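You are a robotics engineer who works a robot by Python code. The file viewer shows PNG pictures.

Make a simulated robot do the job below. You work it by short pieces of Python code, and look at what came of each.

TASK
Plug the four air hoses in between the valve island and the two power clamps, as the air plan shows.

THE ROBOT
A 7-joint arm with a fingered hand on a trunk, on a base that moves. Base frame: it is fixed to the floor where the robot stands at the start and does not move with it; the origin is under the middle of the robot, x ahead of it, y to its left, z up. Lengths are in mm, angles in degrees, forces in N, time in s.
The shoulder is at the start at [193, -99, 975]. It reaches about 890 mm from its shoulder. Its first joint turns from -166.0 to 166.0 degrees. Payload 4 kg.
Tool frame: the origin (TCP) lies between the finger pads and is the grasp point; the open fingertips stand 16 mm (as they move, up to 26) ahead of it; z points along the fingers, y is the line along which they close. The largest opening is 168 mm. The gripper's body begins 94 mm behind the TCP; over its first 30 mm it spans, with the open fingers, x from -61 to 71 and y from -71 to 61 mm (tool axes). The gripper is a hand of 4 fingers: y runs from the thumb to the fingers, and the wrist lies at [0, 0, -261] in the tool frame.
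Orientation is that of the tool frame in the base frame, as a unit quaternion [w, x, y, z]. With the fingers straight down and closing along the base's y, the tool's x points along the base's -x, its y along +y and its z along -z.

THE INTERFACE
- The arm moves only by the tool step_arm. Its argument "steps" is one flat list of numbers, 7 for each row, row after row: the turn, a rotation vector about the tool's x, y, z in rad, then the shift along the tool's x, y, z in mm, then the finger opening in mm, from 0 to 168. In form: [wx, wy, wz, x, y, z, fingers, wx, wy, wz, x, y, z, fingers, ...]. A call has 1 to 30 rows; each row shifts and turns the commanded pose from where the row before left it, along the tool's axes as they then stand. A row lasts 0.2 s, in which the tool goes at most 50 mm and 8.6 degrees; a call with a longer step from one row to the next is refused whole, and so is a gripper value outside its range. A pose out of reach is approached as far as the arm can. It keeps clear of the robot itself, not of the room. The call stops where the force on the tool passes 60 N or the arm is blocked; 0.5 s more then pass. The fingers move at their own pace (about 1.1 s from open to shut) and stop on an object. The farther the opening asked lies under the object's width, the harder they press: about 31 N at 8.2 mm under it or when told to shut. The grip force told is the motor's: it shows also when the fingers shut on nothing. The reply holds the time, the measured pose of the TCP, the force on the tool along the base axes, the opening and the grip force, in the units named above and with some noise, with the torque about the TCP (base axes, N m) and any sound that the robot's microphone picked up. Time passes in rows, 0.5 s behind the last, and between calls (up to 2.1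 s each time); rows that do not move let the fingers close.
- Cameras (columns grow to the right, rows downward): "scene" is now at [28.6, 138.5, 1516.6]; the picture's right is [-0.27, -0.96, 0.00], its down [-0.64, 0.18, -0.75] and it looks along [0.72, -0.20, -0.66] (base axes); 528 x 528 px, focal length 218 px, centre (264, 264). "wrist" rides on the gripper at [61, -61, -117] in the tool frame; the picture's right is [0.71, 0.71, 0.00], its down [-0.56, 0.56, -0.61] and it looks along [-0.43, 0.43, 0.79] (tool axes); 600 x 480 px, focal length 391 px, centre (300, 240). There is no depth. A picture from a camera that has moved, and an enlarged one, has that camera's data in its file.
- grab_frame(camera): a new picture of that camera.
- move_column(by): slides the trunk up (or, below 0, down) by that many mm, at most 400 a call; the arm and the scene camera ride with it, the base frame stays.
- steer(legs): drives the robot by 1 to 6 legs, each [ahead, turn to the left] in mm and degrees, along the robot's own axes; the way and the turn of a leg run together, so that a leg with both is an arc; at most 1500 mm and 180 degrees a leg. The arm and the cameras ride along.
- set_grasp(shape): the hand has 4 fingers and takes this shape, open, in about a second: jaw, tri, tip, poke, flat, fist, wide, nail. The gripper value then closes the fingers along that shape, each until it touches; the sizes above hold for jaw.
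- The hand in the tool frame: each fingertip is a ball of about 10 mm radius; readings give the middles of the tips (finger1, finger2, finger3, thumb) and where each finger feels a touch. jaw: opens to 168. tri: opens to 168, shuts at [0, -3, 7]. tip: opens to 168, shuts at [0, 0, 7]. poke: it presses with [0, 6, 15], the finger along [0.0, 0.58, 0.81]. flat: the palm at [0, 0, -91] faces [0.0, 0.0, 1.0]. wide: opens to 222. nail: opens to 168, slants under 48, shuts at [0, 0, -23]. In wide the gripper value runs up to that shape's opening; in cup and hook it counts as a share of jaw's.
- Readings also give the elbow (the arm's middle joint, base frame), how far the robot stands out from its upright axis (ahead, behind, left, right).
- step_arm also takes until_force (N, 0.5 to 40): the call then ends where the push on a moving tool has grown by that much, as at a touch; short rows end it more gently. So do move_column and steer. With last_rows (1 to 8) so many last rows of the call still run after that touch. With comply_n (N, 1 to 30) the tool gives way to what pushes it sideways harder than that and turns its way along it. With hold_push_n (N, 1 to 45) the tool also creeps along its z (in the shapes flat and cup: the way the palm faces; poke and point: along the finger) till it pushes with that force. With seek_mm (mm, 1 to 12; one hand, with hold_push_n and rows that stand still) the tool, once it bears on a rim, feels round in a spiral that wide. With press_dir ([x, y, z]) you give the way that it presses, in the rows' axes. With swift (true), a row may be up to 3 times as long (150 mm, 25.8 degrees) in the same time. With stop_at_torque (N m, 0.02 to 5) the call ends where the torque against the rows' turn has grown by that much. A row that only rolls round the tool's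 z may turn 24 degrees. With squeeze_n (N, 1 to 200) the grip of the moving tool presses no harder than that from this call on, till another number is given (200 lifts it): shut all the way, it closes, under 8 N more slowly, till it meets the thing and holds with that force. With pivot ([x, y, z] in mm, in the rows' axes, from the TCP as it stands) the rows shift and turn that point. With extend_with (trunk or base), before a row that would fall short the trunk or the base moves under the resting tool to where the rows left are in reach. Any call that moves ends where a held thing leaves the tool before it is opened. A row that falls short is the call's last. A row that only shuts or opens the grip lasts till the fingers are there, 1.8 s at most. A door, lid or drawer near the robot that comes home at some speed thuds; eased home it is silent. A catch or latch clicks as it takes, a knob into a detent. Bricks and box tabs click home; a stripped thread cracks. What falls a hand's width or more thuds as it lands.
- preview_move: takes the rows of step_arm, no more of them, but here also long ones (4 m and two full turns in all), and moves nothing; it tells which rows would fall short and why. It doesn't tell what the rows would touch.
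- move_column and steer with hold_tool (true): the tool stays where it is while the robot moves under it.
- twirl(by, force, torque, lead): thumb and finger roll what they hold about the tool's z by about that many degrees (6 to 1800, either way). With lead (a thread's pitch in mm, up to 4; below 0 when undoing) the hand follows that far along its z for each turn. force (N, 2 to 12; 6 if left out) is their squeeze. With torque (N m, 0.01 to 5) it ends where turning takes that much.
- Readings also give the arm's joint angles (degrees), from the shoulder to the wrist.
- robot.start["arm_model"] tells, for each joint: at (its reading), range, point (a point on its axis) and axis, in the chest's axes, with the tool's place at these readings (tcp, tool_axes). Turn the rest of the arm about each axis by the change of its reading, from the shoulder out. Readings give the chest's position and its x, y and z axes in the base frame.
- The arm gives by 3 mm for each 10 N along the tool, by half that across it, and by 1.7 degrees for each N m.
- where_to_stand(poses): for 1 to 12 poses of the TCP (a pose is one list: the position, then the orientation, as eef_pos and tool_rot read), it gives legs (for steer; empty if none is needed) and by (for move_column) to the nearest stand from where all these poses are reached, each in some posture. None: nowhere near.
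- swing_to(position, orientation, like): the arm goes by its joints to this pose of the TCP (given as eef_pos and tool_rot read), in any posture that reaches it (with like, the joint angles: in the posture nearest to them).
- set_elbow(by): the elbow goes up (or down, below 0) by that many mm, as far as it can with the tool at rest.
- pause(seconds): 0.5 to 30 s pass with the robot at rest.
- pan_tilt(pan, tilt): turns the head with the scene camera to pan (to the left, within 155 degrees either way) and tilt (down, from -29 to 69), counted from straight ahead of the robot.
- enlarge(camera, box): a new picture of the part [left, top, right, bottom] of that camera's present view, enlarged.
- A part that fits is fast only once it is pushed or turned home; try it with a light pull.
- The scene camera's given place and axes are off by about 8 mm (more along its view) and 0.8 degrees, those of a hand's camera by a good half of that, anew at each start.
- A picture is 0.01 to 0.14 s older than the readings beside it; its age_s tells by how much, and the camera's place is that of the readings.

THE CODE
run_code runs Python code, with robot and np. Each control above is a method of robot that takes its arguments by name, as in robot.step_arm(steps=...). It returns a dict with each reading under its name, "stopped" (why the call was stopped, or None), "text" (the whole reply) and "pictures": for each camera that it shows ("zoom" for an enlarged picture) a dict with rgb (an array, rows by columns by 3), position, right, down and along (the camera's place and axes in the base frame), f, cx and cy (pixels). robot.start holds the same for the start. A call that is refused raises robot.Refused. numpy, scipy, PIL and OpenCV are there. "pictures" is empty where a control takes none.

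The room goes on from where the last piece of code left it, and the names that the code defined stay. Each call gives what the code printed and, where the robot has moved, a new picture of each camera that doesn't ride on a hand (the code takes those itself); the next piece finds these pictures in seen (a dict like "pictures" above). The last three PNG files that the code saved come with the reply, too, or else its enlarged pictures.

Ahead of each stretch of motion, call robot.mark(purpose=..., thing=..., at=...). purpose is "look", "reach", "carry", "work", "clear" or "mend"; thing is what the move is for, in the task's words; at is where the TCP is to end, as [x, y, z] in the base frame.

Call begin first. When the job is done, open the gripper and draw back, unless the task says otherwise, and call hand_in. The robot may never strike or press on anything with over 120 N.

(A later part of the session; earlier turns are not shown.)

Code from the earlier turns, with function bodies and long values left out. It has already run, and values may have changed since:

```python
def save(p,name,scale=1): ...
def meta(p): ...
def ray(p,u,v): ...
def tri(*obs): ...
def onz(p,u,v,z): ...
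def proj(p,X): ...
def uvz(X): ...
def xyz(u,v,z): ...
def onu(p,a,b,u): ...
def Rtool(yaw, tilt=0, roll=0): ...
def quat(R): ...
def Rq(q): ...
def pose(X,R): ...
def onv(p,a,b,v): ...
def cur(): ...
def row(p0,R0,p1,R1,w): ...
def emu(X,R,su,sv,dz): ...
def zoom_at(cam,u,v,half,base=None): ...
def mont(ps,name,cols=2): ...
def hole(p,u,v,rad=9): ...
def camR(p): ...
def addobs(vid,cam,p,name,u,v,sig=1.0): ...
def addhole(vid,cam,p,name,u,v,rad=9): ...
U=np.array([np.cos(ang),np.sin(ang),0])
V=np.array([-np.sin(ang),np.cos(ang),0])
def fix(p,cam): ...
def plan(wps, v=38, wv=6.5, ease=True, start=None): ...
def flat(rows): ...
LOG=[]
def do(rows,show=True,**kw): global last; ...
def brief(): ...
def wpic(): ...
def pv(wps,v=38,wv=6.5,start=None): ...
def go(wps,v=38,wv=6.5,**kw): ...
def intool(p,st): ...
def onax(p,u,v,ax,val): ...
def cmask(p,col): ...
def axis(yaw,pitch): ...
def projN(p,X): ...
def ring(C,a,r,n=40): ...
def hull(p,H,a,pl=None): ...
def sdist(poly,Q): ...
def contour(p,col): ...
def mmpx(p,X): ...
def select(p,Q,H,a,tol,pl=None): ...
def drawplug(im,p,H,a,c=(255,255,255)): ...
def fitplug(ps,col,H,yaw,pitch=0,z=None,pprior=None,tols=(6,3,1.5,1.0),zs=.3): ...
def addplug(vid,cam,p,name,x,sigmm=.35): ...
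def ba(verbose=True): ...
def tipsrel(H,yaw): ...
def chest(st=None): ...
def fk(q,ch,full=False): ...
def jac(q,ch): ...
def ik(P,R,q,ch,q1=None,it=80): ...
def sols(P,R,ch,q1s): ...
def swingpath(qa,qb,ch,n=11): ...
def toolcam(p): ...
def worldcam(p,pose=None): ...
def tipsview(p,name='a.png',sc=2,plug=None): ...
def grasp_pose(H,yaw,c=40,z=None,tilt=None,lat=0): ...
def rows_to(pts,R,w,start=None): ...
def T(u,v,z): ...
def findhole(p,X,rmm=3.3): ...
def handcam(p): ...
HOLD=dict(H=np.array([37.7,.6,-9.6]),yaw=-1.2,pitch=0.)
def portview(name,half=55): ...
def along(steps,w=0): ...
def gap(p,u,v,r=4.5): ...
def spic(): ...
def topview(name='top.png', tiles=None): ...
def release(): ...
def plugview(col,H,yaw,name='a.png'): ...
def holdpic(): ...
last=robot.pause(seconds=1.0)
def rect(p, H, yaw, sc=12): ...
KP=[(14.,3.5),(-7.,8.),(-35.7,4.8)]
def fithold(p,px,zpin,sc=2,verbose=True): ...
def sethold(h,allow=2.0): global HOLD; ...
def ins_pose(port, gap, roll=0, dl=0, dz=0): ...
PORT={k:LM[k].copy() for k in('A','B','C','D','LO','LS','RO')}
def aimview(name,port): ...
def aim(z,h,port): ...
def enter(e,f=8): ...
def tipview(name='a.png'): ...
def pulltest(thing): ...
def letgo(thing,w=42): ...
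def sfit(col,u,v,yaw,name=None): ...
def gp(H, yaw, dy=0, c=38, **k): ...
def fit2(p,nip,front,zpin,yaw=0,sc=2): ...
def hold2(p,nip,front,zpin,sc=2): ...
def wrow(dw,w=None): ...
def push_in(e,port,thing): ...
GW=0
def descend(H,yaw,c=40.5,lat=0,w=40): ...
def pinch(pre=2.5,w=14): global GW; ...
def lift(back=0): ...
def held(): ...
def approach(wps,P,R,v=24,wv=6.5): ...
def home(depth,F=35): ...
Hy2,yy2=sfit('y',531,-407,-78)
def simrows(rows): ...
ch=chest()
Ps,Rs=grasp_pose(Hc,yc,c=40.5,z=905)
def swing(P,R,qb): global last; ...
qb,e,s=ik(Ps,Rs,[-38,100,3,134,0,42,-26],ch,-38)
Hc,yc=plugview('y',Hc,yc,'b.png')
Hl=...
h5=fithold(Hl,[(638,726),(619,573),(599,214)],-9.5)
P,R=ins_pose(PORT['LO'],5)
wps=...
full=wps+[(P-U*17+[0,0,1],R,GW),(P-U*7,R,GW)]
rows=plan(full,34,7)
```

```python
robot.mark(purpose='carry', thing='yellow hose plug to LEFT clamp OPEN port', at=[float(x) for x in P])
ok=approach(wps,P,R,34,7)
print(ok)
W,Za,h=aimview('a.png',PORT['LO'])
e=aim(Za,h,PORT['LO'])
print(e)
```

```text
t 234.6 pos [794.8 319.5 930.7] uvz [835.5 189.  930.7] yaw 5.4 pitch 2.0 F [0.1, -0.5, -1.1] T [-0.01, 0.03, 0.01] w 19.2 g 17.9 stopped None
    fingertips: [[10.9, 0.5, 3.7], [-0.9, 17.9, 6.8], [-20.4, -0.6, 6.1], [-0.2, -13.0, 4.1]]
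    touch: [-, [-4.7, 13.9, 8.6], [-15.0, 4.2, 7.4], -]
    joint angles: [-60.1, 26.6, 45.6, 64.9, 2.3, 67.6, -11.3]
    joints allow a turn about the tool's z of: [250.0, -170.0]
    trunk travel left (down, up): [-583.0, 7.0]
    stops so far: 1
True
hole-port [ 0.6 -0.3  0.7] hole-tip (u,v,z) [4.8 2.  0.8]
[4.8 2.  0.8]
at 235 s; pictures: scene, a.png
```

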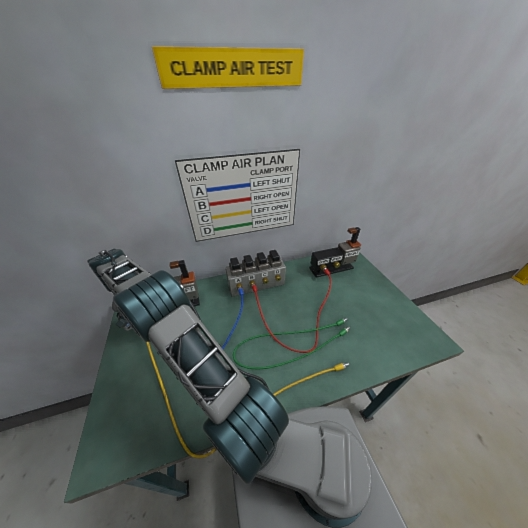

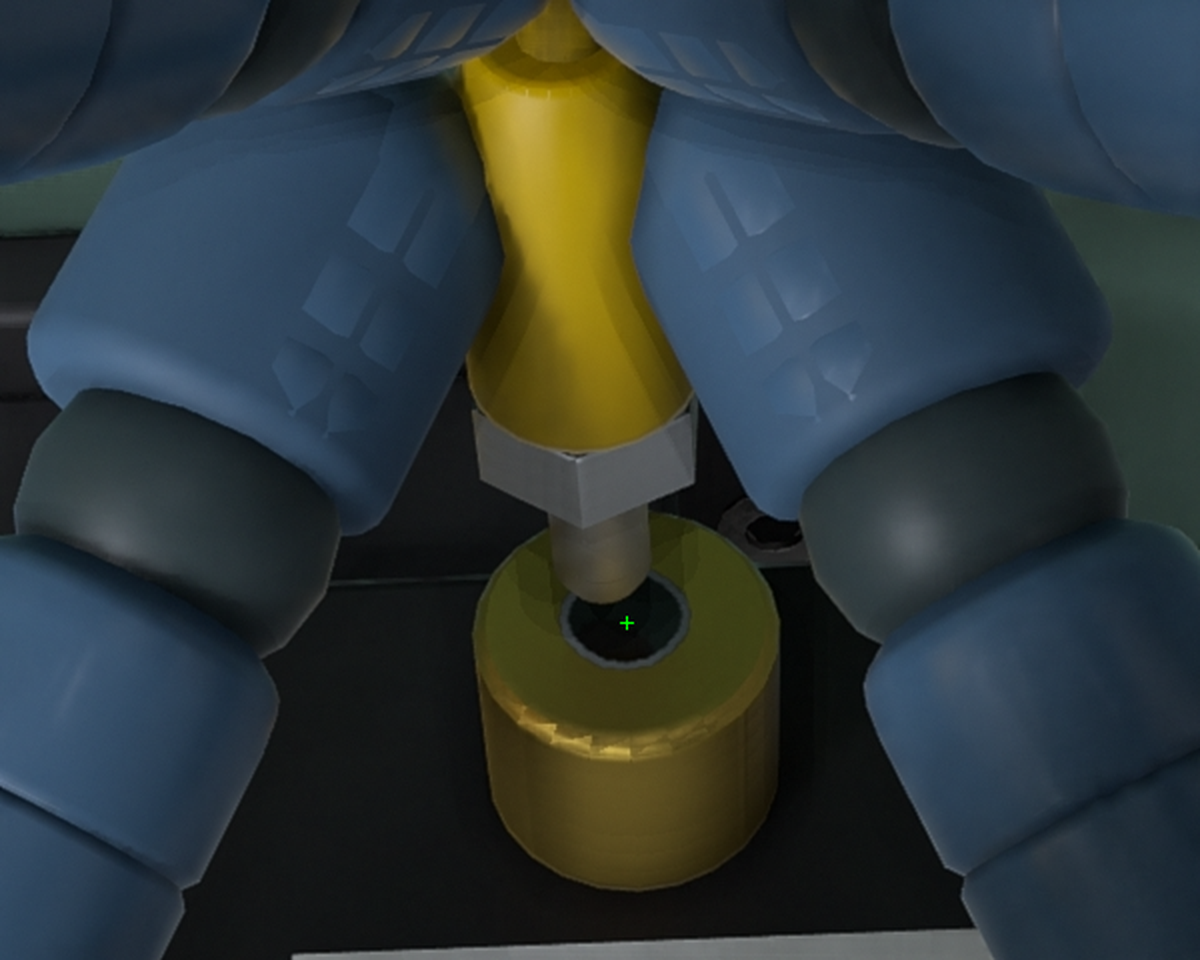

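```python
thing='yellow hose plug in LEFT clamp OPEN port'
d=push_in(e,PORT['LO'],thing)
print('depth',d)
if d>4: home(d)
tipview()
```

```text
t 236.7 pos [807.7 326.7 930.9] uvz [849.4 194.1 930.9] yaw 5.4 pitch 1.8 F [-4.6, -1.8, 0.9] T [-0.04, 0.0, -0.04] w 19.1 g 18.0 stopped None
    fingertips: [[10.9, 0.5, 3.7], [-0.9, 17.9, 6.8], [-20.4, -0.6, 6.1], [-0.1, -13.9, 3.9]]
    touch: [-, [-3.4, 14.7, 7.8], [-15.2, 4.5, 6.3], -]
    joint angles: [-57.5, 23.7, 48.8, 59.1, 2.6, 70.5, -11.3]
    joints allow a turn about the tool's z of: [240.0, -170.0]
    trunk travel left (down, up): [-583.0, 7.0]
    stops so far: 1
depth 9.1
depth 9.071154594684938
t 240.5 pos [813.9 324.5 932.1] uvz [855.1 190.9 932.1] yaw 5.6 pitch 1.1 F [-11.1, -4.9, 2.6] T [-0.04, -0.02, -0.05] w 19.2 g 18.0 stopped stopped in row 16: the force on the tool changed by as much as was asked; the commanded pose now lies on the row's line, as far along as the tool got
    fingertips: [[12.1, 0.2, 3.9], [-0.9, 17.9, 6.8], [-20.4, -0.6, 6.1], [-0.1, -13.9, 3.9]]
    touch: [-, [-4.4, 13.6, 8.4], [-15.4, 3.8, 6.4], -]
    joint angles: [-55.0, 20.8, 51.2, 54.6, 2.9, 73.6, -11.5]
    joints allow a turn about the tool's z of: [240.0, -170.0]
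    trunk travel left (down, up): [-583.0, 7.0]
    heard: snap
    stops so far: 1
    stopped in row 16: the force on the tool changed by as much as was asked; the commanded pose now lies on the row's line, as far along as the tool got
tip uvz [909.8 189.9 922. ]
at 240 s; pictures: scene, a.png
```

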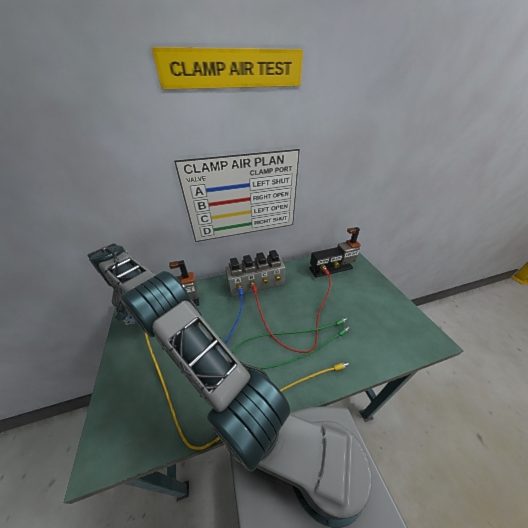

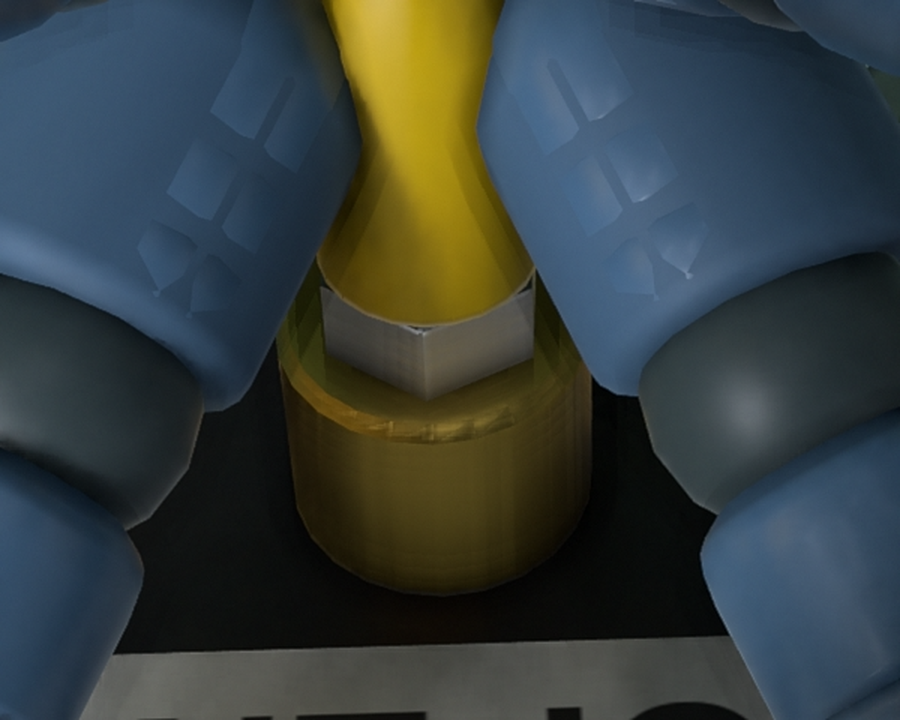

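```python
import inspect
pulltest(thing)
```

```text
t 242.0 pos [813.3 325.2 931.6] uvz [854.7 191.7 931.6] yaw 5.5 pitch 2.4 F [7.4, 0.0, 1.3] T [0.04, -0.12, -0.02] w 18.8 g 17.9 stopped None
    mean force: [7.38, 1.21, 1.5]
    fingertips: [[12.1, 0.2, 3.9], [-0.9, 17.9, 6.8], [-20.4, -0.6, 6.1], [0.2, -13.1, 4.1]]
    touch: [-, [-4.6, 14.2, 8.1], [-14.8, 3.4, 8.4], -]
    joint angles: [-56.6, 22.6, 48.7, 59.0, 3.3, 70.0, -11.8]
    joints allow a turn about the tool's z of: [240.0, -170.0]
    trunk travel left (down, up): [-583.0, 7.0]
    stops so far: 1
pull 7.3 N, moved -0.5 mm
at 242 s; pictures: scene
```

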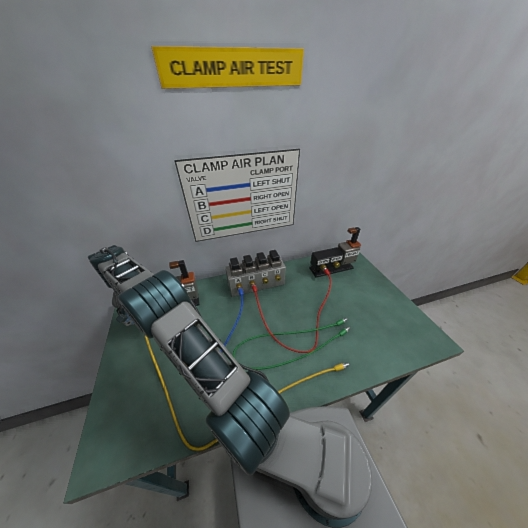

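```python
letgo(thing,40)
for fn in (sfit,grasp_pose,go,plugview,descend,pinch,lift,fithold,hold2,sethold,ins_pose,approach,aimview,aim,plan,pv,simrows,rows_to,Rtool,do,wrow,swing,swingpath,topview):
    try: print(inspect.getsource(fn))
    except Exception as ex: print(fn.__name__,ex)
Hy2,yy2=sfit('yellow',530.4,-406.3,-75.4,'a.png')
print(uvz(Hy2),yy2)
```

```text
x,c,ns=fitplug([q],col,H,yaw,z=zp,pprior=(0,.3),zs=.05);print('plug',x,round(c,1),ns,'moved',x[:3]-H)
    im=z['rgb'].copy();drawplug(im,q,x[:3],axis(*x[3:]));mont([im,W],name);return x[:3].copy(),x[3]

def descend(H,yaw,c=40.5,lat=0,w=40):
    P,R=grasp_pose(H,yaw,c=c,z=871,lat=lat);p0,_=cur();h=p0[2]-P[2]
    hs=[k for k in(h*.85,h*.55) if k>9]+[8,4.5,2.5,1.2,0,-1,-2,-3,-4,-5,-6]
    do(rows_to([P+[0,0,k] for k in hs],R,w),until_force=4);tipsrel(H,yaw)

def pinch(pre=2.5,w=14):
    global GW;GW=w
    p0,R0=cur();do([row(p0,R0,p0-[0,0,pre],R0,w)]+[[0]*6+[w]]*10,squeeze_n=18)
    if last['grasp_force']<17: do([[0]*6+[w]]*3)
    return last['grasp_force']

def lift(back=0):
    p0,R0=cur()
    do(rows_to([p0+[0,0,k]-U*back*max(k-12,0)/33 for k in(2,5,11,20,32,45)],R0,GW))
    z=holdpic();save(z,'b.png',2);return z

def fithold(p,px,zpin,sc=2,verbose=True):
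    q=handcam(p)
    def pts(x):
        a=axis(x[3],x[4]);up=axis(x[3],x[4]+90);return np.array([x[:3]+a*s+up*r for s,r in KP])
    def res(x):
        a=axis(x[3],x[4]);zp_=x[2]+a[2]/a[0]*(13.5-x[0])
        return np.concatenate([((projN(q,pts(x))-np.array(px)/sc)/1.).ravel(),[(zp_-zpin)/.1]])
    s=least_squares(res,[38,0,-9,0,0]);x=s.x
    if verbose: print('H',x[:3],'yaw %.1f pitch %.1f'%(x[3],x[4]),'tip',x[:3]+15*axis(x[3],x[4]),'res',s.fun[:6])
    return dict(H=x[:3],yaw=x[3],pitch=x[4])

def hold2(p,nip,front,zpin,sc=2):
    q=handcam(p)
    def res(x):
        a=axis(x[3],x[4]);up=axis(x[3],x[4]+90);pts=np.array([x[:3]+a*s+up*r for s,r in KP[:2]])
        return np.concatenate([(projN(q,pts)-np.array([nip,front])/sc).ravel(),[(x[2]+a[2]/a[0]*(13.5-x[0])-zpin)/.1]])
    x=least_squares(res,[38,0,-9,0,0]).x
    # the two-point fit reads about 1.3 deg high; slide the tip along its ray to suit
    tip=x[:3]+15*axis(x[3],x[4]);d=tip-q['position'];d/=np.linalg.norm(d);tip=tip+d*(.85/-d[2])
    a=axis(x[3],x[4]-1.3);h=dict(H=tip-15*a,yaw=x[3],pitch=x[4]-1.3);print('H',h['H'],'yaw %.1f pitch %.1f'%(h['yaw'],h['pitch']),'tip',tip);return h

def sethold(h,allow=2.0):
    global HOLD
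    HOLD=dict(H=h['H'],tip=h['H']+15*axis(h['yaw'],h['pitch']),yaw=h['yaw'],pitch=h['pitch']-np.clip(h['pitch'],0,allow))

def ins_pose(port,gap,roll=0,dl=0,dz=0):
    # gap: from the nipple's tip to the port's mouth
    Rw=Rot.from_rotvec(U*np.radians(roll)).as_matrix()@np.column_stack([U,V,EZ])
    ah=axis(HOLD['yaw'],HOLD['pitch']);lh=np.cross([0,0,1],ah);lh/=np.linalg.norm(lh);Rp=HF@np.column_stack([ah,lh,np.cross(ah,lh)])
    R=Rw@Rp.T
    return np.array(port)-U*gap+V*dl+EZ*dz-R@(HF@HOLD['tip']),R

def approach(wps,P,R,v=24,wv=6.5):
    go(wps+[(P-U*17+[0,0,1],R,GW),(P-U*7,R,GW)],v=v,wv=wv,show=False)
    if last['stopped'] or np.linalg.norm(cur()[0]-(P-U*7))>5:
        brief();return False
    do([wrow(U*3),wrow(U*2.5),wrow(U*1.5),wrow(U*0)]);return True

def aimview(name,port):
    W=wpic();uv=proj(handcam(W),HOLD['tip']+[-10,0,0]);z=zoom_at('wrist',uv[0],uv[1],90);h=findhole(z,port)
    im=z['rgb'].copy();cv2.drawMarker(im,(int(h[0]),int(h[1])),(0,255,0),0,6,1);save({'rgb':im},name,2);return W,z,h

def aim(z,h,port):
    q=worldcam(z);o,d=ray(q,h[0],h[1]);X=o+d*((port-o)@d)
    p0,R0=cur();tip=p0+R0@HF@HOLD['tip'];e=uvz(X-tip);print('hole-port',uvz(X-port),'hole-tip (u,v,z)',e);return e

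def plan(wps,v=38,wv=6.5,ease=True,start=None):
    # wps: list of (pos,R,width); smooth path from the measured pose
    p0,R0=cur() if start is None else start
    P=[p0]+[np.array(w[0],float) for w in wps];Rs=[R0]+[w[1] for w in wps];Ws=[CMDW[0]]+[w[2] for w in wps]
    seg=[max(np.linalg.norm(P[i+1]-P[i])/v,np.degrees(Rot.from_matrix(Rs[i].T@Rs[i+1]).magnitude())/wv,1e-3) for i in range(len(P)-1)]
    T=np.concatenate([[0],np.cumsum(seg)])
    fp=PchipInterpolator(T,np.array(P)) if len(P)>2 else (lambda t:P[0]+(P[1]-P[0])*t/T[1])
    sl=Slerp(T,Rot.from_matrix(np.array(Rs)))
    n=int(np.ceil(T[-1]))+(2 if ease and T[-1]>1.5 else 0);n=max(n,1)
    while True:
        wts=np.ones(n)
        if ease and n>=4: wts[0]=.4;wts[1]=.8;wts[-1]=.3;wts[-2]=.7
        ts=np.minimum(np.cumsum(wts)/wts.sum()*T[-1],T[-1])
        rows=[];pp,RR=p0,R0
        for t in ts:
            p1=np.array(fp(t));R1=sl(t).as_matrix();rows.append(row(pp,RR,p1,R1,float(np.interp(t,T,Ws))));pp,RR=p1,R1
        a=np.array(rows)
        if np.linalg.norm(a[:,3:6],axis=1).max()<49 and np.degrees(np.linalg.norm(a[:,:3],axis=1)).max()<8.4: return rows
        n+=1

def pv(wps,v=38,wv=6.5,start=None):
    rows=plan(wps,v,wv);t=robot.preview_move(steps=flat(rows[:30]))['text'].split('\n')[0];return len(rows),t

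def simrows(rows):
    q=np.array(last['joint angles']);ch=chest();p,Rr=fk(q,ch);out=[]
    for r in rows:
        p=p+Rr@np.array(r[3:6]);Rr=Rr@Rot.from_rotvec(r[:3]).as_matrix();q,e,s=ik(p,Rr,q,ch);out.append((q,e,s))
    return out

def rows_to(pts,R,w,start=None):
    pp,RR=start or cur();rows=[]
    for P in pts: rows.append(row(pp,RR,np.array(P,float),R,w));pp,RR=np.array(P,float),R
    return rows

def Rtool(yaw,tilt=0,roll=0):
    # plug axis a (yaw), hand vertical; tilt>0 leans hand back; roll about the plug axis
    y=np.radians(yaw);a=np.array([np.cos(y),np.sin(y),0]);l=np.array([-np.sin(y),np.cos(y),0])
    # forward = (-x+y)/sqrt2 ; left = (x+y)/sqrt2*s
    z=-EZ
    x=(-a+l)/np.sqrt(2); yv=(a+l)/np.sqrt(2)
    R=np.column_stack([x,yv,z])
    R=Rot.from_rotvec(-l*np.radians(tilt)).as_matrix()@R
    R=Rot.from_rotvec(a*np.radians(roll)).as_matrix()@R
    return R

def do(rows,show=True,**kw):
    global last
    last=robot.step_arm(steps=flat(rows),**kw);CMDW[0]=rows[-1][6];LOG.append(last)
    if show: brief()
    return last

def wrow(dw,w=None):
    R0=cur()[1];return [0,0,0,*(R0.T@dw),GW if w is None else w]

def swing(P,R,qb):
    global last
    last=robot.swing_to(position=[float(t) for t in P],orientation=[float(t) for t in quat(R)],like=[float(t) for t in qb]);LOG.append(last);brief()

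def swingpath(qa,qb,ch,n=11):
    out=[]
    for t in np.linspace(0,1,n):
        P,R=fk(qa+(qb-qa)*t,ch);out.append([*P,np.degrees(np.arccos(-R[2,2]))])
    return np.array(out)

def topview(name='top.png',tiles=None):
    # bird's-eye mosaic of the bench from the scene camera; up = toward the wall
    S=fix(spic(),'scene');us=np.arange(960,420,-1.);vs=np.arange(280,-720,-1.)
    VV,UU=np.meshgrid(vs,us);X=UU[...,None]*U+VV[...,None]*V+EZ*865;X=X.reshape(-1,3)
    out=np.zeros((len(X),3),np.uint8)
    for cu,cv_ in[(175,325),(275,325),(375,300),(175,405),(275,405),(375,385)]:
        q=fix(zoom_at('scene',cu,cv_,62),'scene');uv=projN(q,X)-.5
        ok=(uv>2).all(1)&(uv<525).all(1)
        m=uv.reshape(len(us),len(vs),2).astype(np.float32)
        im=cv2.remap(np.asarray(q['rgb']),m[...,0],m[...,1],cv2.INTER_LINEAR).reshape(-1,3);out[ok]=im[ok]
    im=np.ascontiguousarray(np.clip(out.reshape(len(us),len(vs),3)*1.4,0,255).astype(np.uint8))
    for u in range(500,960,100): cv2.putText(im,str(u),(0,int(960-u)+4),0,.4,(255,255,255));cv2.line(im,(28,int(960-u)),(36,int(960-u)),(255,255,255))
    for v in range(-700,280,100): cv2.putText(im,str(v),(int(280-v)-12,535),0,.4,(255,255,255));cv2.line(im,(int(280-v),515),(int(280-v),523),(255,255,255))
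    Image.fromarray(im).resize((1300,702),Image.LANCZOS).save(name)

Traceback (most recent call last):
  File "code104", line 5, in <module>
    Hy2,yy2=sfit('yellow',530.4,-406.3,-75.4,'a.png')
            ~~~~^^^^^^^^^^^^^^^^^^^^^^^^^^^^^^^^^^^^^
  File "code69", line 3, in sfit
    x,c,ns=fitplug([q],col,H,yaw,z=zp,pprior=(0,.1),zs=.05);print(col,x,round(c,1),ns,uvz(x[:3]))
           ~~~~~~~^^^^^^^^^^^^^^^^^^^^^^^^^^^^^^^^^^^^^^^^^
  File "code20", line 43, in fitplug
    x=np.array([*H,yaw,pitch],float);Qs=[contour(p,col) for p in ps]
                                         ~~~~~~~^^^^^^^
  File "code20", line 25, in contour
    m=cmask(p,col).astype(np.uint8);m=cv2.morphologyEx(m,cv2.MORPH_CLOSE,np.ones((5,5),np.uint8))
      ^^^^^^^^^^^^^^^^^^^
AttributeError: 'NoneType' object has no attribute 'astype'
at 245 s; pictures: scene, 419_zoom.png
```

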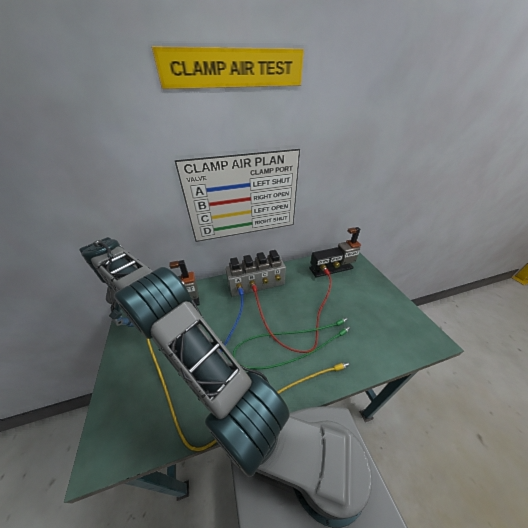

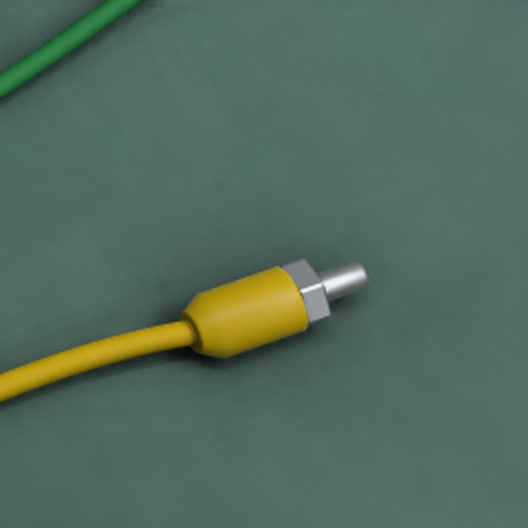

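```python
brief()
```

```text
t 244.9 pos [799.8 323.8 962.9] uvz [841.1 192.5 962.9] yaw 5.4 pitch 2.1 F [-0.1, 0.5, 0.2] T [0.02, -0.01, 0.0] w 41.4 g 0.1 stopped None
    fingertips: [[29.0, -0.2, 7.2], [-0.4, 28.9, 5.9], [-30.7, 0.4, 5.8], [-0.6, -28.9, 6.1]]
    joint angles: [-57.2, 22.7, 44.1, 60.6, 3.0, 73.1, -10.9]
    joints allow a turn about the tool's z of: [240.0, -170.0]
    trunk travel left (down, up): [-583.0, 7.0]
    stops so far: 1
at 245 s; pictures: none, as the robot has not moved
```

```python
Hy2,yy2=sfit('y',530.4,-406.3,-75.4,'a.png')
Pg,Rg=grasp_pose(Hy2,yy2,c=40.5,z=900)
print(uvz(Pg))
wps=[(T(800,170,975),Rtool(4),40),(T(715,0,985),Rtool(-25),40),(T(610,-230,965),Rtool(-60),40),(Pg+[0,0,22]+V*25,Rg,40),(Pg,Rg,40)]
for v,wv in[(40,7),(36,6.5)]:
    rows=plan(wps,v,wv);print(len(rows),pv(wps,v,wv))
np.set_printoptions(suppress=True,precision=1,linewidth=150)
for q,e_,s in simrows(rows): print(q,np.round(e_,1))
```

```text
y [ 580.2 -316.8  868.  -108.6    0. ] 15.4 [24] [ 522.4 -405.   868. ]
[ 541.2 -369.2  907. ]
23 (23, 'every row is in reach')
25 (25, 'every row is in reach')
[-58.7  24.6  41.2  64.8   2.   72.4 -10. ] 0.0
[-61.   27.9  35.9  72.2   0.4  71.5  -8.7] 0.0
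[-63.3  32.4  30.1  80.8  -0.   68.9  -6.1] 0.0
[-65.2  37.1  24.4  89.1  -0.1  66.3  -3.7] 0.0
[-66.3  41.8  19.   96.6  -0.1  64.2  -2. ] 0.0
[-66.8  46.4  14.  103.4  -0.1  62.5  -0.9] 0.0
[-66.8  50.9   9.3 109.5  -0.1  61.1  -0.1] 0.0
[-66.6  55.3   4.9 114.9  -0.1  60.1   0.3] 0.0
[-65.7  59.9   0.7 120.1  -0.2  59.1  -0.3] 0.0
[-64.3  64.6  -3.3 125.   -0.2  58.2  -1.8] 0.0
[-62.1  69.5  -6.8 129.3  -0.2  57.5  -4.1] 0.0
[-59.4  74.3  -9.7 132.8  -0.2  56.8  -6.8] 0.0
[-56.4  78.9 -11.8 135.6  -0.3  56.1  -9.7] 0.0
[-53.3  83.1 -13.  137.6  -0.3  55.4 -12.2] 0.0
[-50.5  86.6 -13.7 139.   -0.3  54.6 -13.8] 0.0
[-48.2  89.6 -14.  140.   -0.3  54.  -13.3] 0.0
[-46.1  92.3 -14.3 140.9  -0.3  53.3 -11.9] 0.0
[-44.2  94.8 -14.4 141.8  -0.3  52.7 -10.1] 0.0
[-42.3  97.1 -14.4 142.5  -0.3  51.9  -8.1] 0.0
[-40.3  99.  -13.9 143.1  -0.3  50.9  -5.8] 0.0
[-38.  100.5 -12.9 143.3  -0.3  49.6  -3.4] 0.0
[-35.5 101.4 -11.  143.2  -0.2  47.9  -0.7] 0.0
[-32.5 101.6  -8.1 142.4  -0.2  45.8   2.3] 0.0
[-30.  100.9  -3.8 141.5  -0.2  42.3   0.6] 0.0
[-28.9 100.5  -1.4 141.   -0.2  40.4  -0. ] 0.0
at 245 s; pictures: scene, a.png
```

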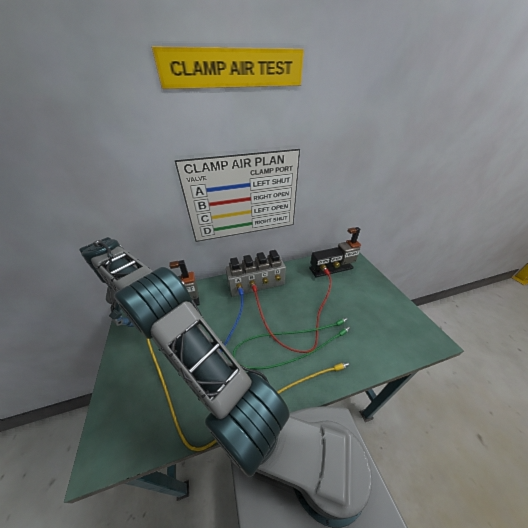

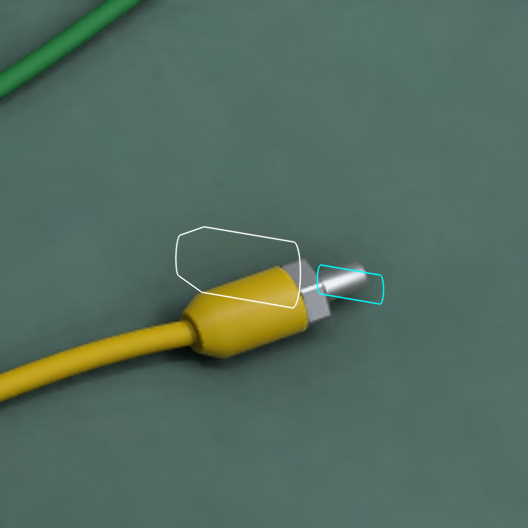

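```python
Hy2,yy2=sfit('y',521.5,-406,-77,'a.png')
```

```text
y [ 577.7 -313.5  868.   -80.8   -0. ] 7.1 [275] [ 520.5 -401.3  868. ]
at 245 s; pictures: a.png
```

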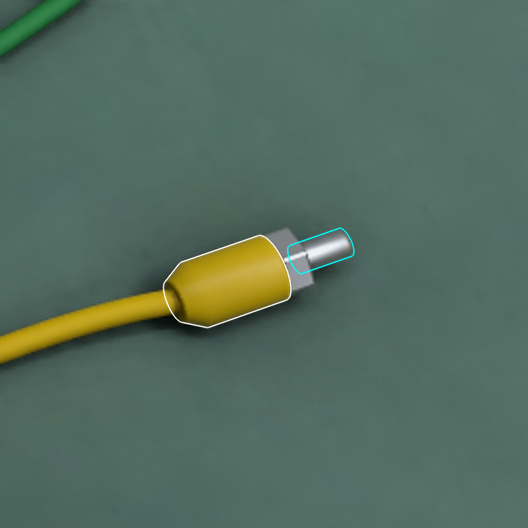

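```python
Pg,Rg=grasp_pose(Hy2,yy2,c=40.5,z=900)
print(uvz(Pg))
wps=[(T(800,170,972),Rtool(4),40),(T(715,0,975),Rtool(-25),40),(T(605,-230,955),Rtool(-62),40),(Pg+[0,0,18]+V*25+U*10,Rg,40),(Pg,Rg,40)]
for v,wv in[(40,7),(36,6.5)]:
    rows=plan(wps,v,wv);print(len(rows),pv(wps,v,wv))
for q,e_,s in simrows(rows)[-8:]: print(q,np.round(e_,1))
q0=simrows(rows)[-1][0]
for dz in (-29,0,20,45):
    q,e_,s=ik(Pg+[0,0,dz],Rg,q0,chest());print(dz,q,np.round(e_,2))
print(robot.start['arm_model'])
```

```text
[ 520.4 -360.8  907. ]
19 (19, 'every row is in reach')
21 (21, 'every row is in reach')
[-54.8  83.  -11.7 138.5  -0.2  53.2  -9. ] 0.0
[-51.3  87.7 -12.8 140.4  -0.3  52.3 -12.2] 0.0
[-47.5  92.5 -13.4 142.1  -0.3  51.3 -16. ] 0.0
[-43.5  97.7 -13.4 143.6  -0.3  49.8 -20.3] 0.0
[-39.2 102.2 -12.  144.3  -0.2  47.7 -24.4] 0.0
[-34.7 105.1  -8.8 144.   -0.2  44.9 -26.9] 0.0
[-31.8 106.1  -5.  143.3  -0.2  41.8 -30.5] 0.0
[-30.6 106.3  -3.1 142.9  -0.2  40.2 -31.9] 0.0
-29 [-29.8 105.1   2.7 144.6  -0.   32.8 -31.8] 0.0
0 [-30.6 105.7  -2.7 142.6  -0.   40.1 -31.6] 0.02
20 [-30.9 106.   -6.  140.9  -0.   45.1 -31.6] 0.0
45 [-31.  106.1  -9.7 138.6  -0.   51.1 -31.5] 0.0
{'at': [36.82, -26.0, -20.72, 100.98, -0.03, 99.74, -100.8], 'range': [[-164.0, 164.0], [-135.0, 135.0], [-84.0, 118.0], [2.0, 147.0], [-84.0, 84.0], [-115.0, 115.0], [-172.0, 172.0]], 'point': [[60.0, 0.0, -159.7], [192.9, -99.5, -79.7], [192.9, -99.5, 0.1], [134.8, -88.4, 258.1], [333.6, -126.4, 329.3], [406.1, -140.2, 342.0], [406.1, -140.2, 272.0]], 'axis': [[0.0, 0.0, -1.0], [0.0, 0.0, -1.0], [0.1877, 0.9822, 0.0], [0.1877, 0.9822, 0.0], [0.1661, -0.0318, -0.9856], [0.1873, 0.9823, -0.0001], [0.0, -0.0001, -1.0]], 'slides': [False, False, False, False, False, False, False], 'tcp': [406.1, -140.2, 81.2], 'tool_axes':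 [[-1.0, -0.0001, 0.0], [-0.0001, 1.0, -0.0001], [0.0, -0.0001, -1.0]]}
at 245 s; pictures: scene
```

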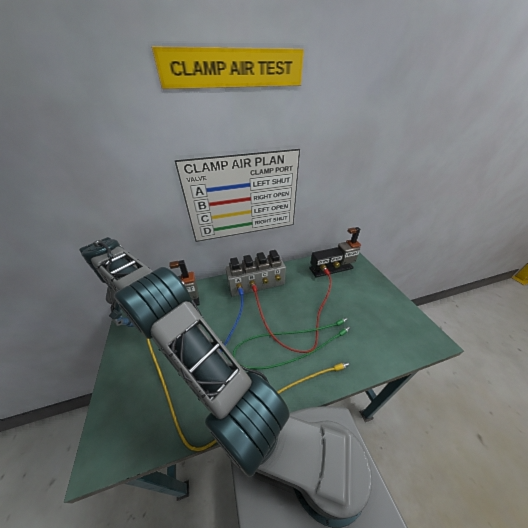

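```python
rows=plan(wps,36,6.5)
ext=rows+rows_to([Pg+[0,0,-k] for k in(10,20,28,34)],Rg,40,start=(Pg,Rg))
t=robot.preview_move(steps=flat(ext))['text'];print(t)
if t.startswith('every row'):
    robot.mark(purpose='reach',thing='second plug of the yellow hose',at=[float(x) for x in Pg-[0,0,29]])
    go(wps,36,6.5)
    Hc,yc=plugview('y',Hy2,yy2,'b.png')
```

```text
every row is in reach
fingertips at the last pose, as now bent (base frame): [[587.0, -251.0, 869.0], [594.0, -291.0, 870.0], [553.0, -299.0, 870.0], [547.0, -257.0, 870.0]]
t 249.5 pos [ 566.9 -275.   910.5] uvz [ 516.  -361.6  910.5] yaw -80.7 pitch 0.2 F [0.1, -0.2, 0.5] T [0.02, 0.0, 0.0] w 41.4 g 0.2 stopped None
    fingertips: [[29.0, -0.2, 7.2], [-0.4, 28.9, 5.9], [-30.7, 0.4, 5.8], [-0.6, -28.9, 6.1]]
    joint angles: [-46.3, 118.2, 4.5, 133.1, 0.3, 42.4, -28.7]
    joints allow a turn about the tool's z of: [200.0, -150.0]
    trunk travel left (down, up): [-583.0, 7.0]
    stops so far: 1
plug [ 577.  -313.8  867.8  -81.4    0. ] 18.8 [342] moved [-0.6 -0.4 -0.2]
at 250 s; pictures: scene, b.png
```

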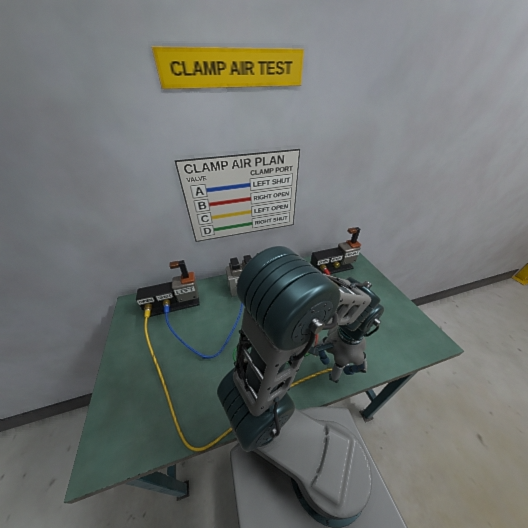

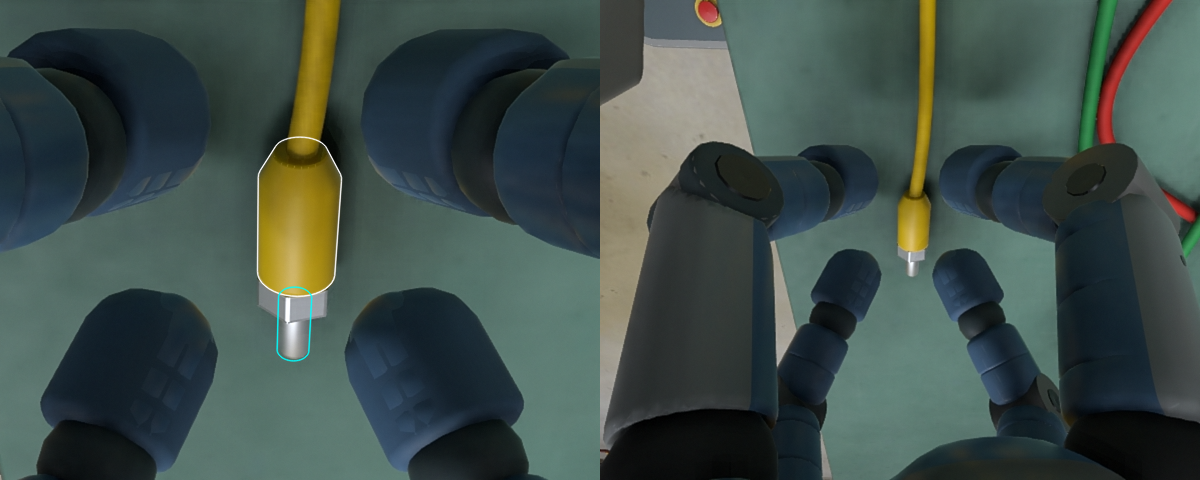

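```python
descend(Hc,yc)
g=pinch();print('g',g)
if g>=17: 
    robot.mark(purpose='carry',thing='second plug of the yellow hose to valve port C',at=[float(x) for x in PORT['C']-U*45])
    Hl=lift(0)
```

```text
t 252.5 pos [ 574.  -271.   877.9] uvz [ 523.6 -358.8  877.9] yaw -81.2 pitch 0.1 F [0.5, -0.1, 0.9] T [0.02, -0.05, 0.01] w 41.4 g 0.1 stopped stopped in row 10: the force on the tool changed by as much as was asked; the commanded pose now lies on the row's line, as far along as the tool got
    fingertips: [[28.7, -0.8, 5.8], [-0.4, 28.9, 5.9], [-30.7, 0.4, 5.8], [-0.6, -28.9, 6.1]]
    touch: [[30.0, 1.1, 17.7], -, -, -]
    joint angles: [-45.7, 116.2, 10.0, 134.7, 0.2, 35.1, -26.5]
    joints allow a turn about the tool's z of: [200.0, -150.0]
    trunk travel left (down, up): [-584.0, 6.0]
    stops so far: 1
    stopped in row 10: the force on the tool changed by as much as was asked; the commanded pose now lies on the row's line, as far along as the tool got
f1 rearL s 63.7 lat 23.1 dz 4.2
f2 frontL s 22.1 lat 23.7 dz 4.2
f3 frontR s 20.7 lat -17.9 dz 4.4
th rearR s 62.7 lat -17.5 dz 4.0
t 254.7 pos [ 573.8 -272.   876.6] uvz [ 523.2 -359.8  876.6] yaw -81.2 pitch 0.2 F [-0.8, -0.5, 0.8] T [-0.01, 0.04, -0.01] w 25.7 g 17.6 stopped None
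    mean force: [0.09, 0.08, 1.66]
    fingertips: [[11.6, 0.1, 1.8], [-0.3, 18.5, 3.9], [-19.7, 0.0, 5.6], [0.3, -14.5, 3.8]]
    touch: [-, [-4.4, 15.0, 6.7], [-15.8, 4.6, 5.3], -]
    joint angles: [-45.6, 116.4, 10.3, 134.9, 0.0, 34.7, -26.9]
    joints allow a turn about the tool's z of: [200.0, -150.0]
    trunk travel left (down, up): [-584.0, 6.0]
    stops so far: 1
g 17.6
t 256.4 pos [ 574.  -271.7  921.1] uvz [ 523.5 -359.5  921.1] yaw -81.2 pitch 0.2 F [-0.3, -0.6, -0.2] T [0.01, 0.0, 0.02] w 25.7 g 18.0 stopped None
    fingertips: [[11.6, 0.1, 1.8], [-0.3, 18.5, 3.9], [-19.7, 0.0, 5.6], [0.3, -14.5, 3.8]]
    touch: [-, [-3.8, 14.3, 7.1], [-15.1, 3.9, 5.4], -]
    joint angles: [-45.4, 116.4, 2.6, 132.8, 0.0, 44.5, -27.1]
    joints allow a turn about the tool's z of: [200.0, -150.0]
    trunk travel left (down, up): [-584.0, 6.0]
    stops so far: 1
at 256 s; pictures: scene, b.png
```

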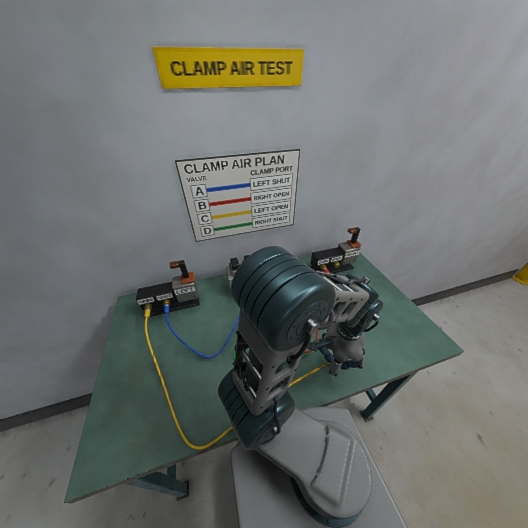

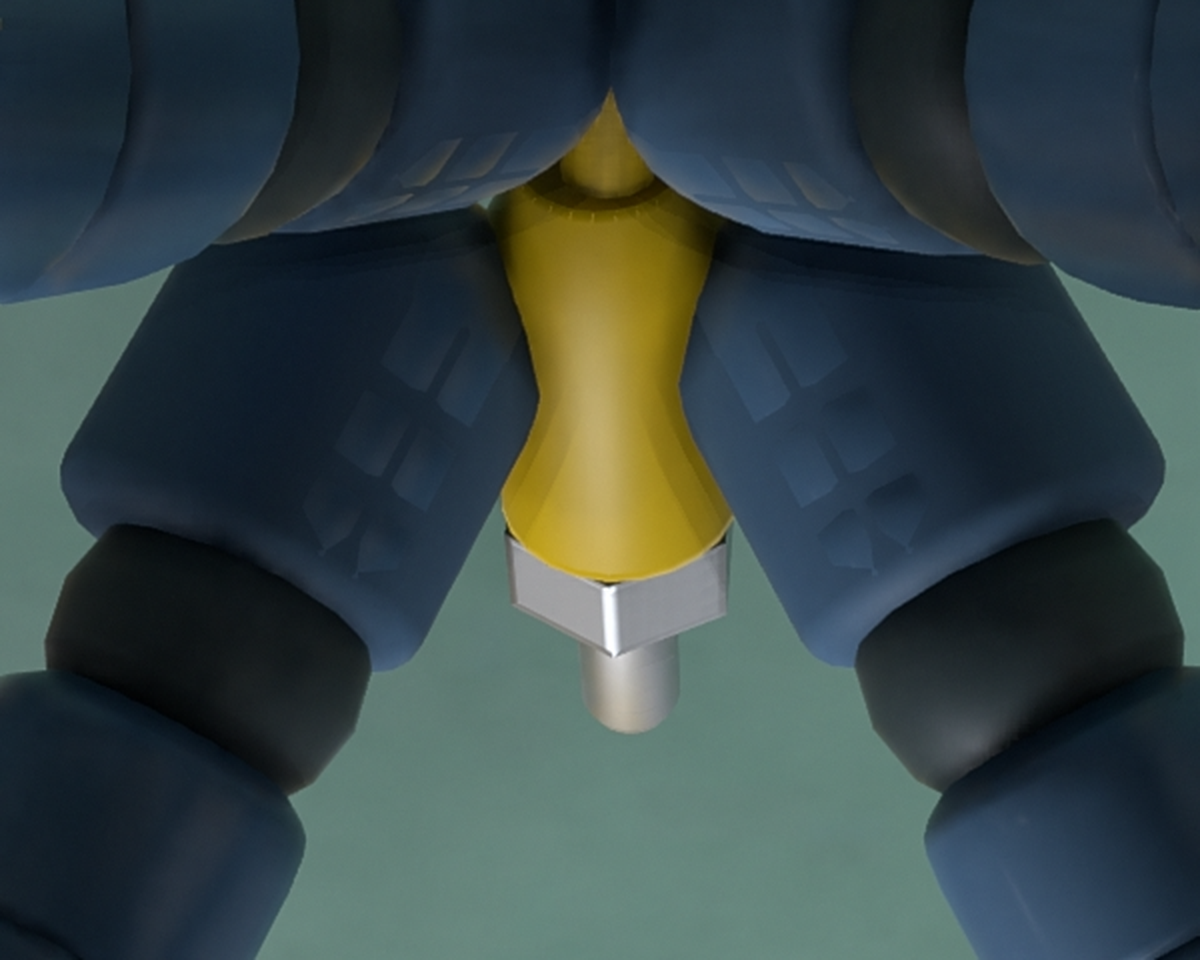

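```python
print(KP)
h=fithold(Hl,[(632,735),(616,581),(603,210)],-9.5)
h2=hold2(Hl,(632,735),(616,581),-9.5)
sethold(h,2.0)
P,R=ins_pose(PORT['C'],5)
print(uvz(P),HOLD)
wps=[(T(585,-345,955),Rtool(-62),GW),(T(690,-300,965),Rtool(-22),GW),(T(785,-266,948),R,GW)]
rows=plan(wps+[(P-U*17+[0,0,1],R,GW),(P-U*7,R,GW)],30,6.5);print(len(rows),robot.preview_move(steps=flat(rows))['text'])
for q,e_,s in simrows(rows)[::2]: print(q,np.round(e_,1))
```

```text
[(14.0, 3.5), (-7.0, 8.0), (-35.7, 4.8)]
H [39.6  1.2 -9.9] yaw 2.8 pitch -0.9 tip [ 54.6   1.9 -10.2] res [-1.2 -0.1  2.   0.2 -0.7 -0.1]
H [ 40.5   1.1 -10.4] yaw 4.0 pitch -2.1 tip [ 55.5   2.1 -10.9]
[ 833.5 -260.9  930.9] {'H': array([39.6,  1.2, -9.9]), 'tip': array([ 54.6,   1.9, -10.2]), 'yaw': np.float64(2.812827964796288), 'pitch': np.float64(-0.9074647089688322)}
17 every row is in reach
fingertips at the last pose, as now bent (base frame): [[849.0, -120.0, 928.0], [870.0, -113.0, 926.0], [874.0, -140.0, 925.0], [850.0, -139.0, 927.0]]
[-46.  115.    2.3 131.7  -0.   45.9 -27.7] 0.0
[-48.  108.9   1.8 126.7  -0.   51.5 -31.2] 0.0
[-49.7 103.2   3.6 122.6  -0.1  53.8 -36.5] 0.0
[-51.1  98.2   5.7 119.1  -0.1  55.3 -42.8] 0.0
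[-52.   93.    8.4 115.3  -0.1  56.4 -49.6] 0.0
[-52.   87.2  12.1 110.5  -0.3  57.3 -56.3] 0.0
[-51.3  80.7  17.2 105.1  -0.7  57.3 -63.2] 0.0
[-49.2  73.6  24.3  98.   -0.9  56.9 -67.3] 0.0
[-47.1  69.4  29.   92.9  -0.9  57.4 -65.1] 0.0
at 256 s; pictures: scene
```

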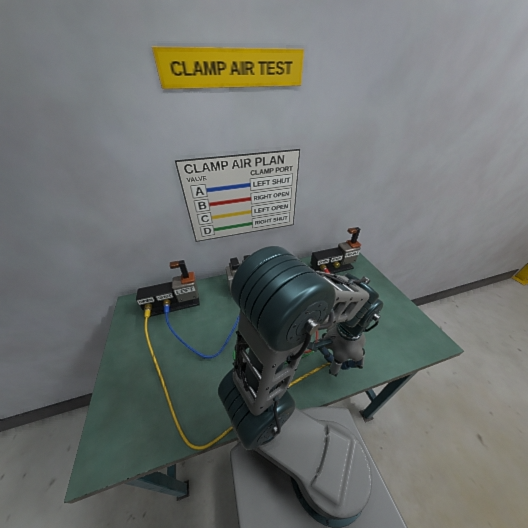

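```python
robot.mark(purpose='carry',thing='second plug of the yellow hose to valve port C',at=[float(x) for x in P])
ok=approach(wps,P,R,30,6.5);print(ok)
if ok:
    W,Za,h=aimview('a.png',PORT['C']);e=aim(Za,h,PORT['C']);save(W,'b.png')
else: save(holdpic(),'a.png',2)
```

```text
t 261.1 pos [ 865.3 -126.9  929. ] uvz [ 834.1 -262.9  929. ] yaw 6.1 pitch 0.8 F [0.2, -0.6, -0.7] T [0.0, 0.0, -0.03] w 25.5 g 17.7 stopped None
    fingertips: [[11.6, 0.1, 1.8], [-0.2, 17.6, 3.4], [-19.7, 0.0, 5.6], [0.3, -14.5, 3.8]]
    touch: [-, [-4.1, 13.1, 6.5], [-15.0, 3.8, 5.7], -]
    joint angles: [-46.5, 68.3, 30.3, 91.2, -0.9, 57.8, -64.3]
    joints allow a turn about the tool's z of: [230.0, -110.0]
    trunk travel left (down, up): [-584.0, 6.0]
    stops so far: 1
True
hole-port [ 0.2 -0.9  0.3] hole-tip (u,v,z) [4.7 1.3 2.3]
at 261 s; pictures: scene, a.png, b.png
```

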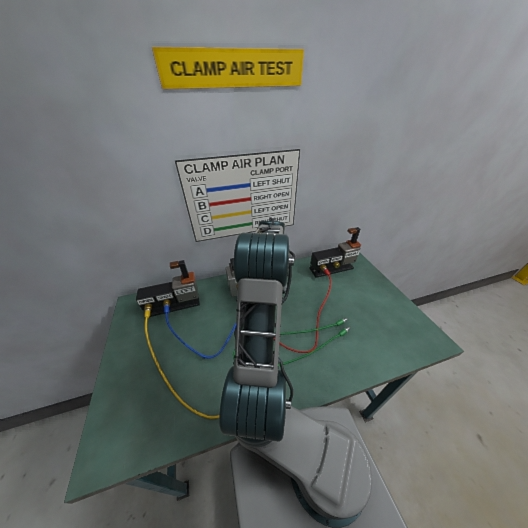

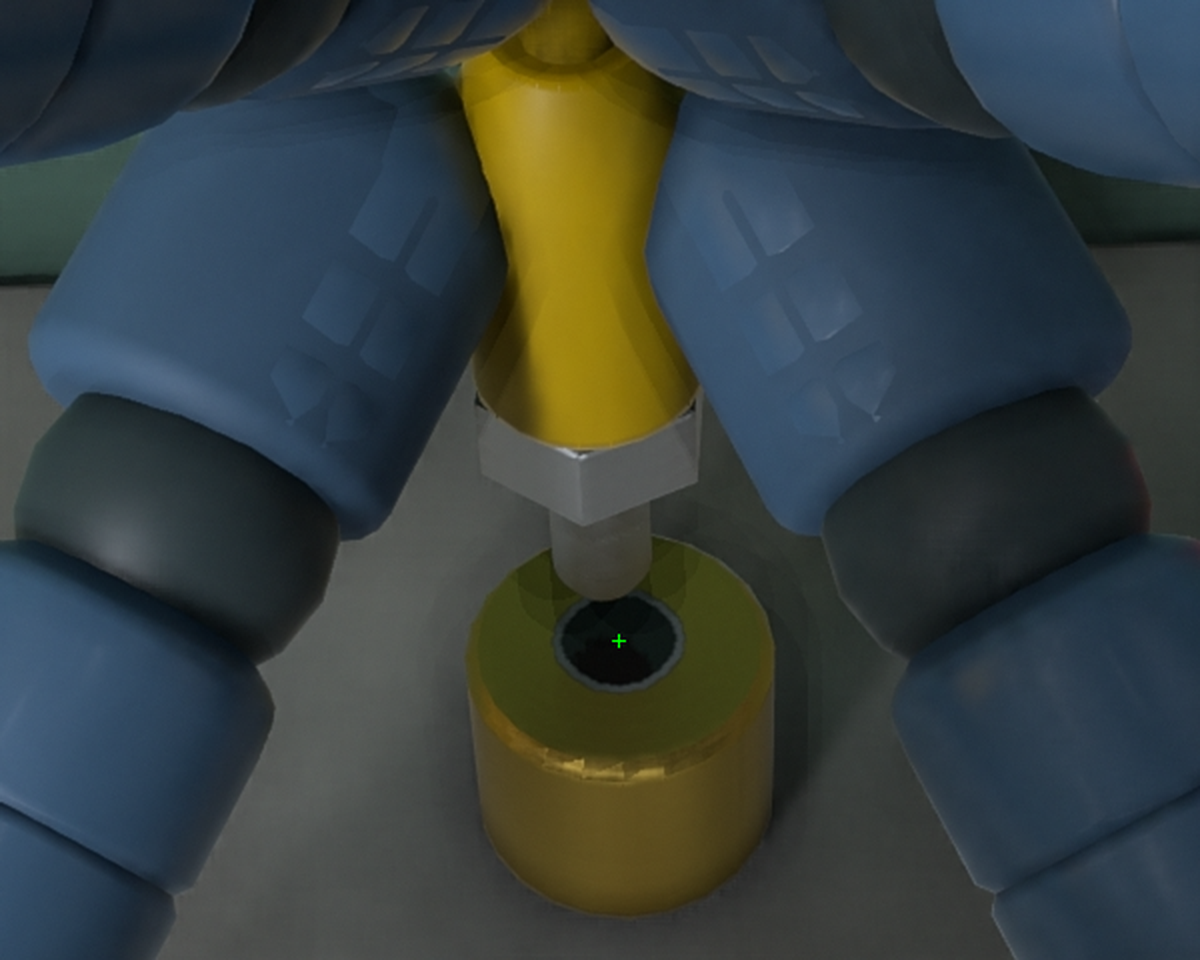

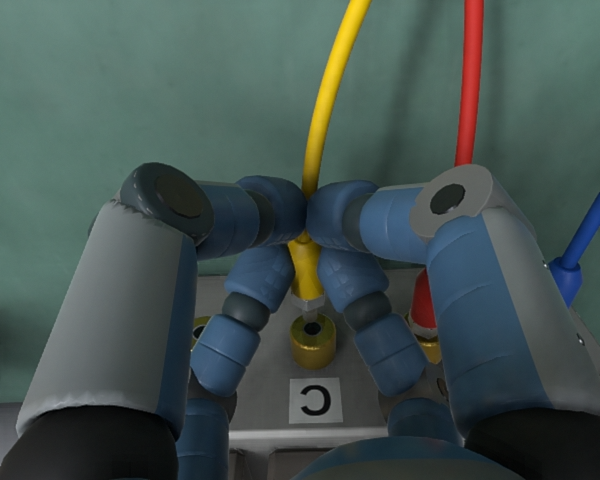

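```python
thing='yellow hose plug in valve port C'
d=push_in(e,PORT['C'],thing)
snap=home(d) if d>4 else False
print('snap',snap)
tipview()
```

```text
t 263.4 pos [ 870.6 -123.9  933.2] uvz [ 839.8 -260.8  933.2] yaw 6.1 pitch 0.6 F [-4.2, 0.0, 0.2] T [0.0, 0.0, 0.03] w 25.4 g 17.8 stopped stopped in row 9: the force on the tool changed by as much as was asked; the commanded pose now lies on the row's line, as far along as the tool got
    fingertips: [[11.6, 0.1, 1.8], [-0.2, 17.6, 3.4], [-19.7, 0.0, 5.6], [0.3, -14.5, 3.8]]
    touch: [-, [-4.6, 13.6, 6.7], [-14.9, 4.0, 6.4], -]
    joint angles: [-45.4, 66.6, 30.8, 89.5, -0.9, 59.1, -63.7]
    joints allow a turn about the tool's z of: [230.0, -110.0]
    trunk travel left (down, up): [-584.0, 6.0]
    stops so far: 1
    stopped in row 9: the force on the tool changed by as much as was asked; the commanded pose now lies on the row's line, as far along as the tool got
depth 1.0
snap False
tip uvz [ 894.5 -261.7  923.6]
at 263 s; pictures: scene, a.png
```

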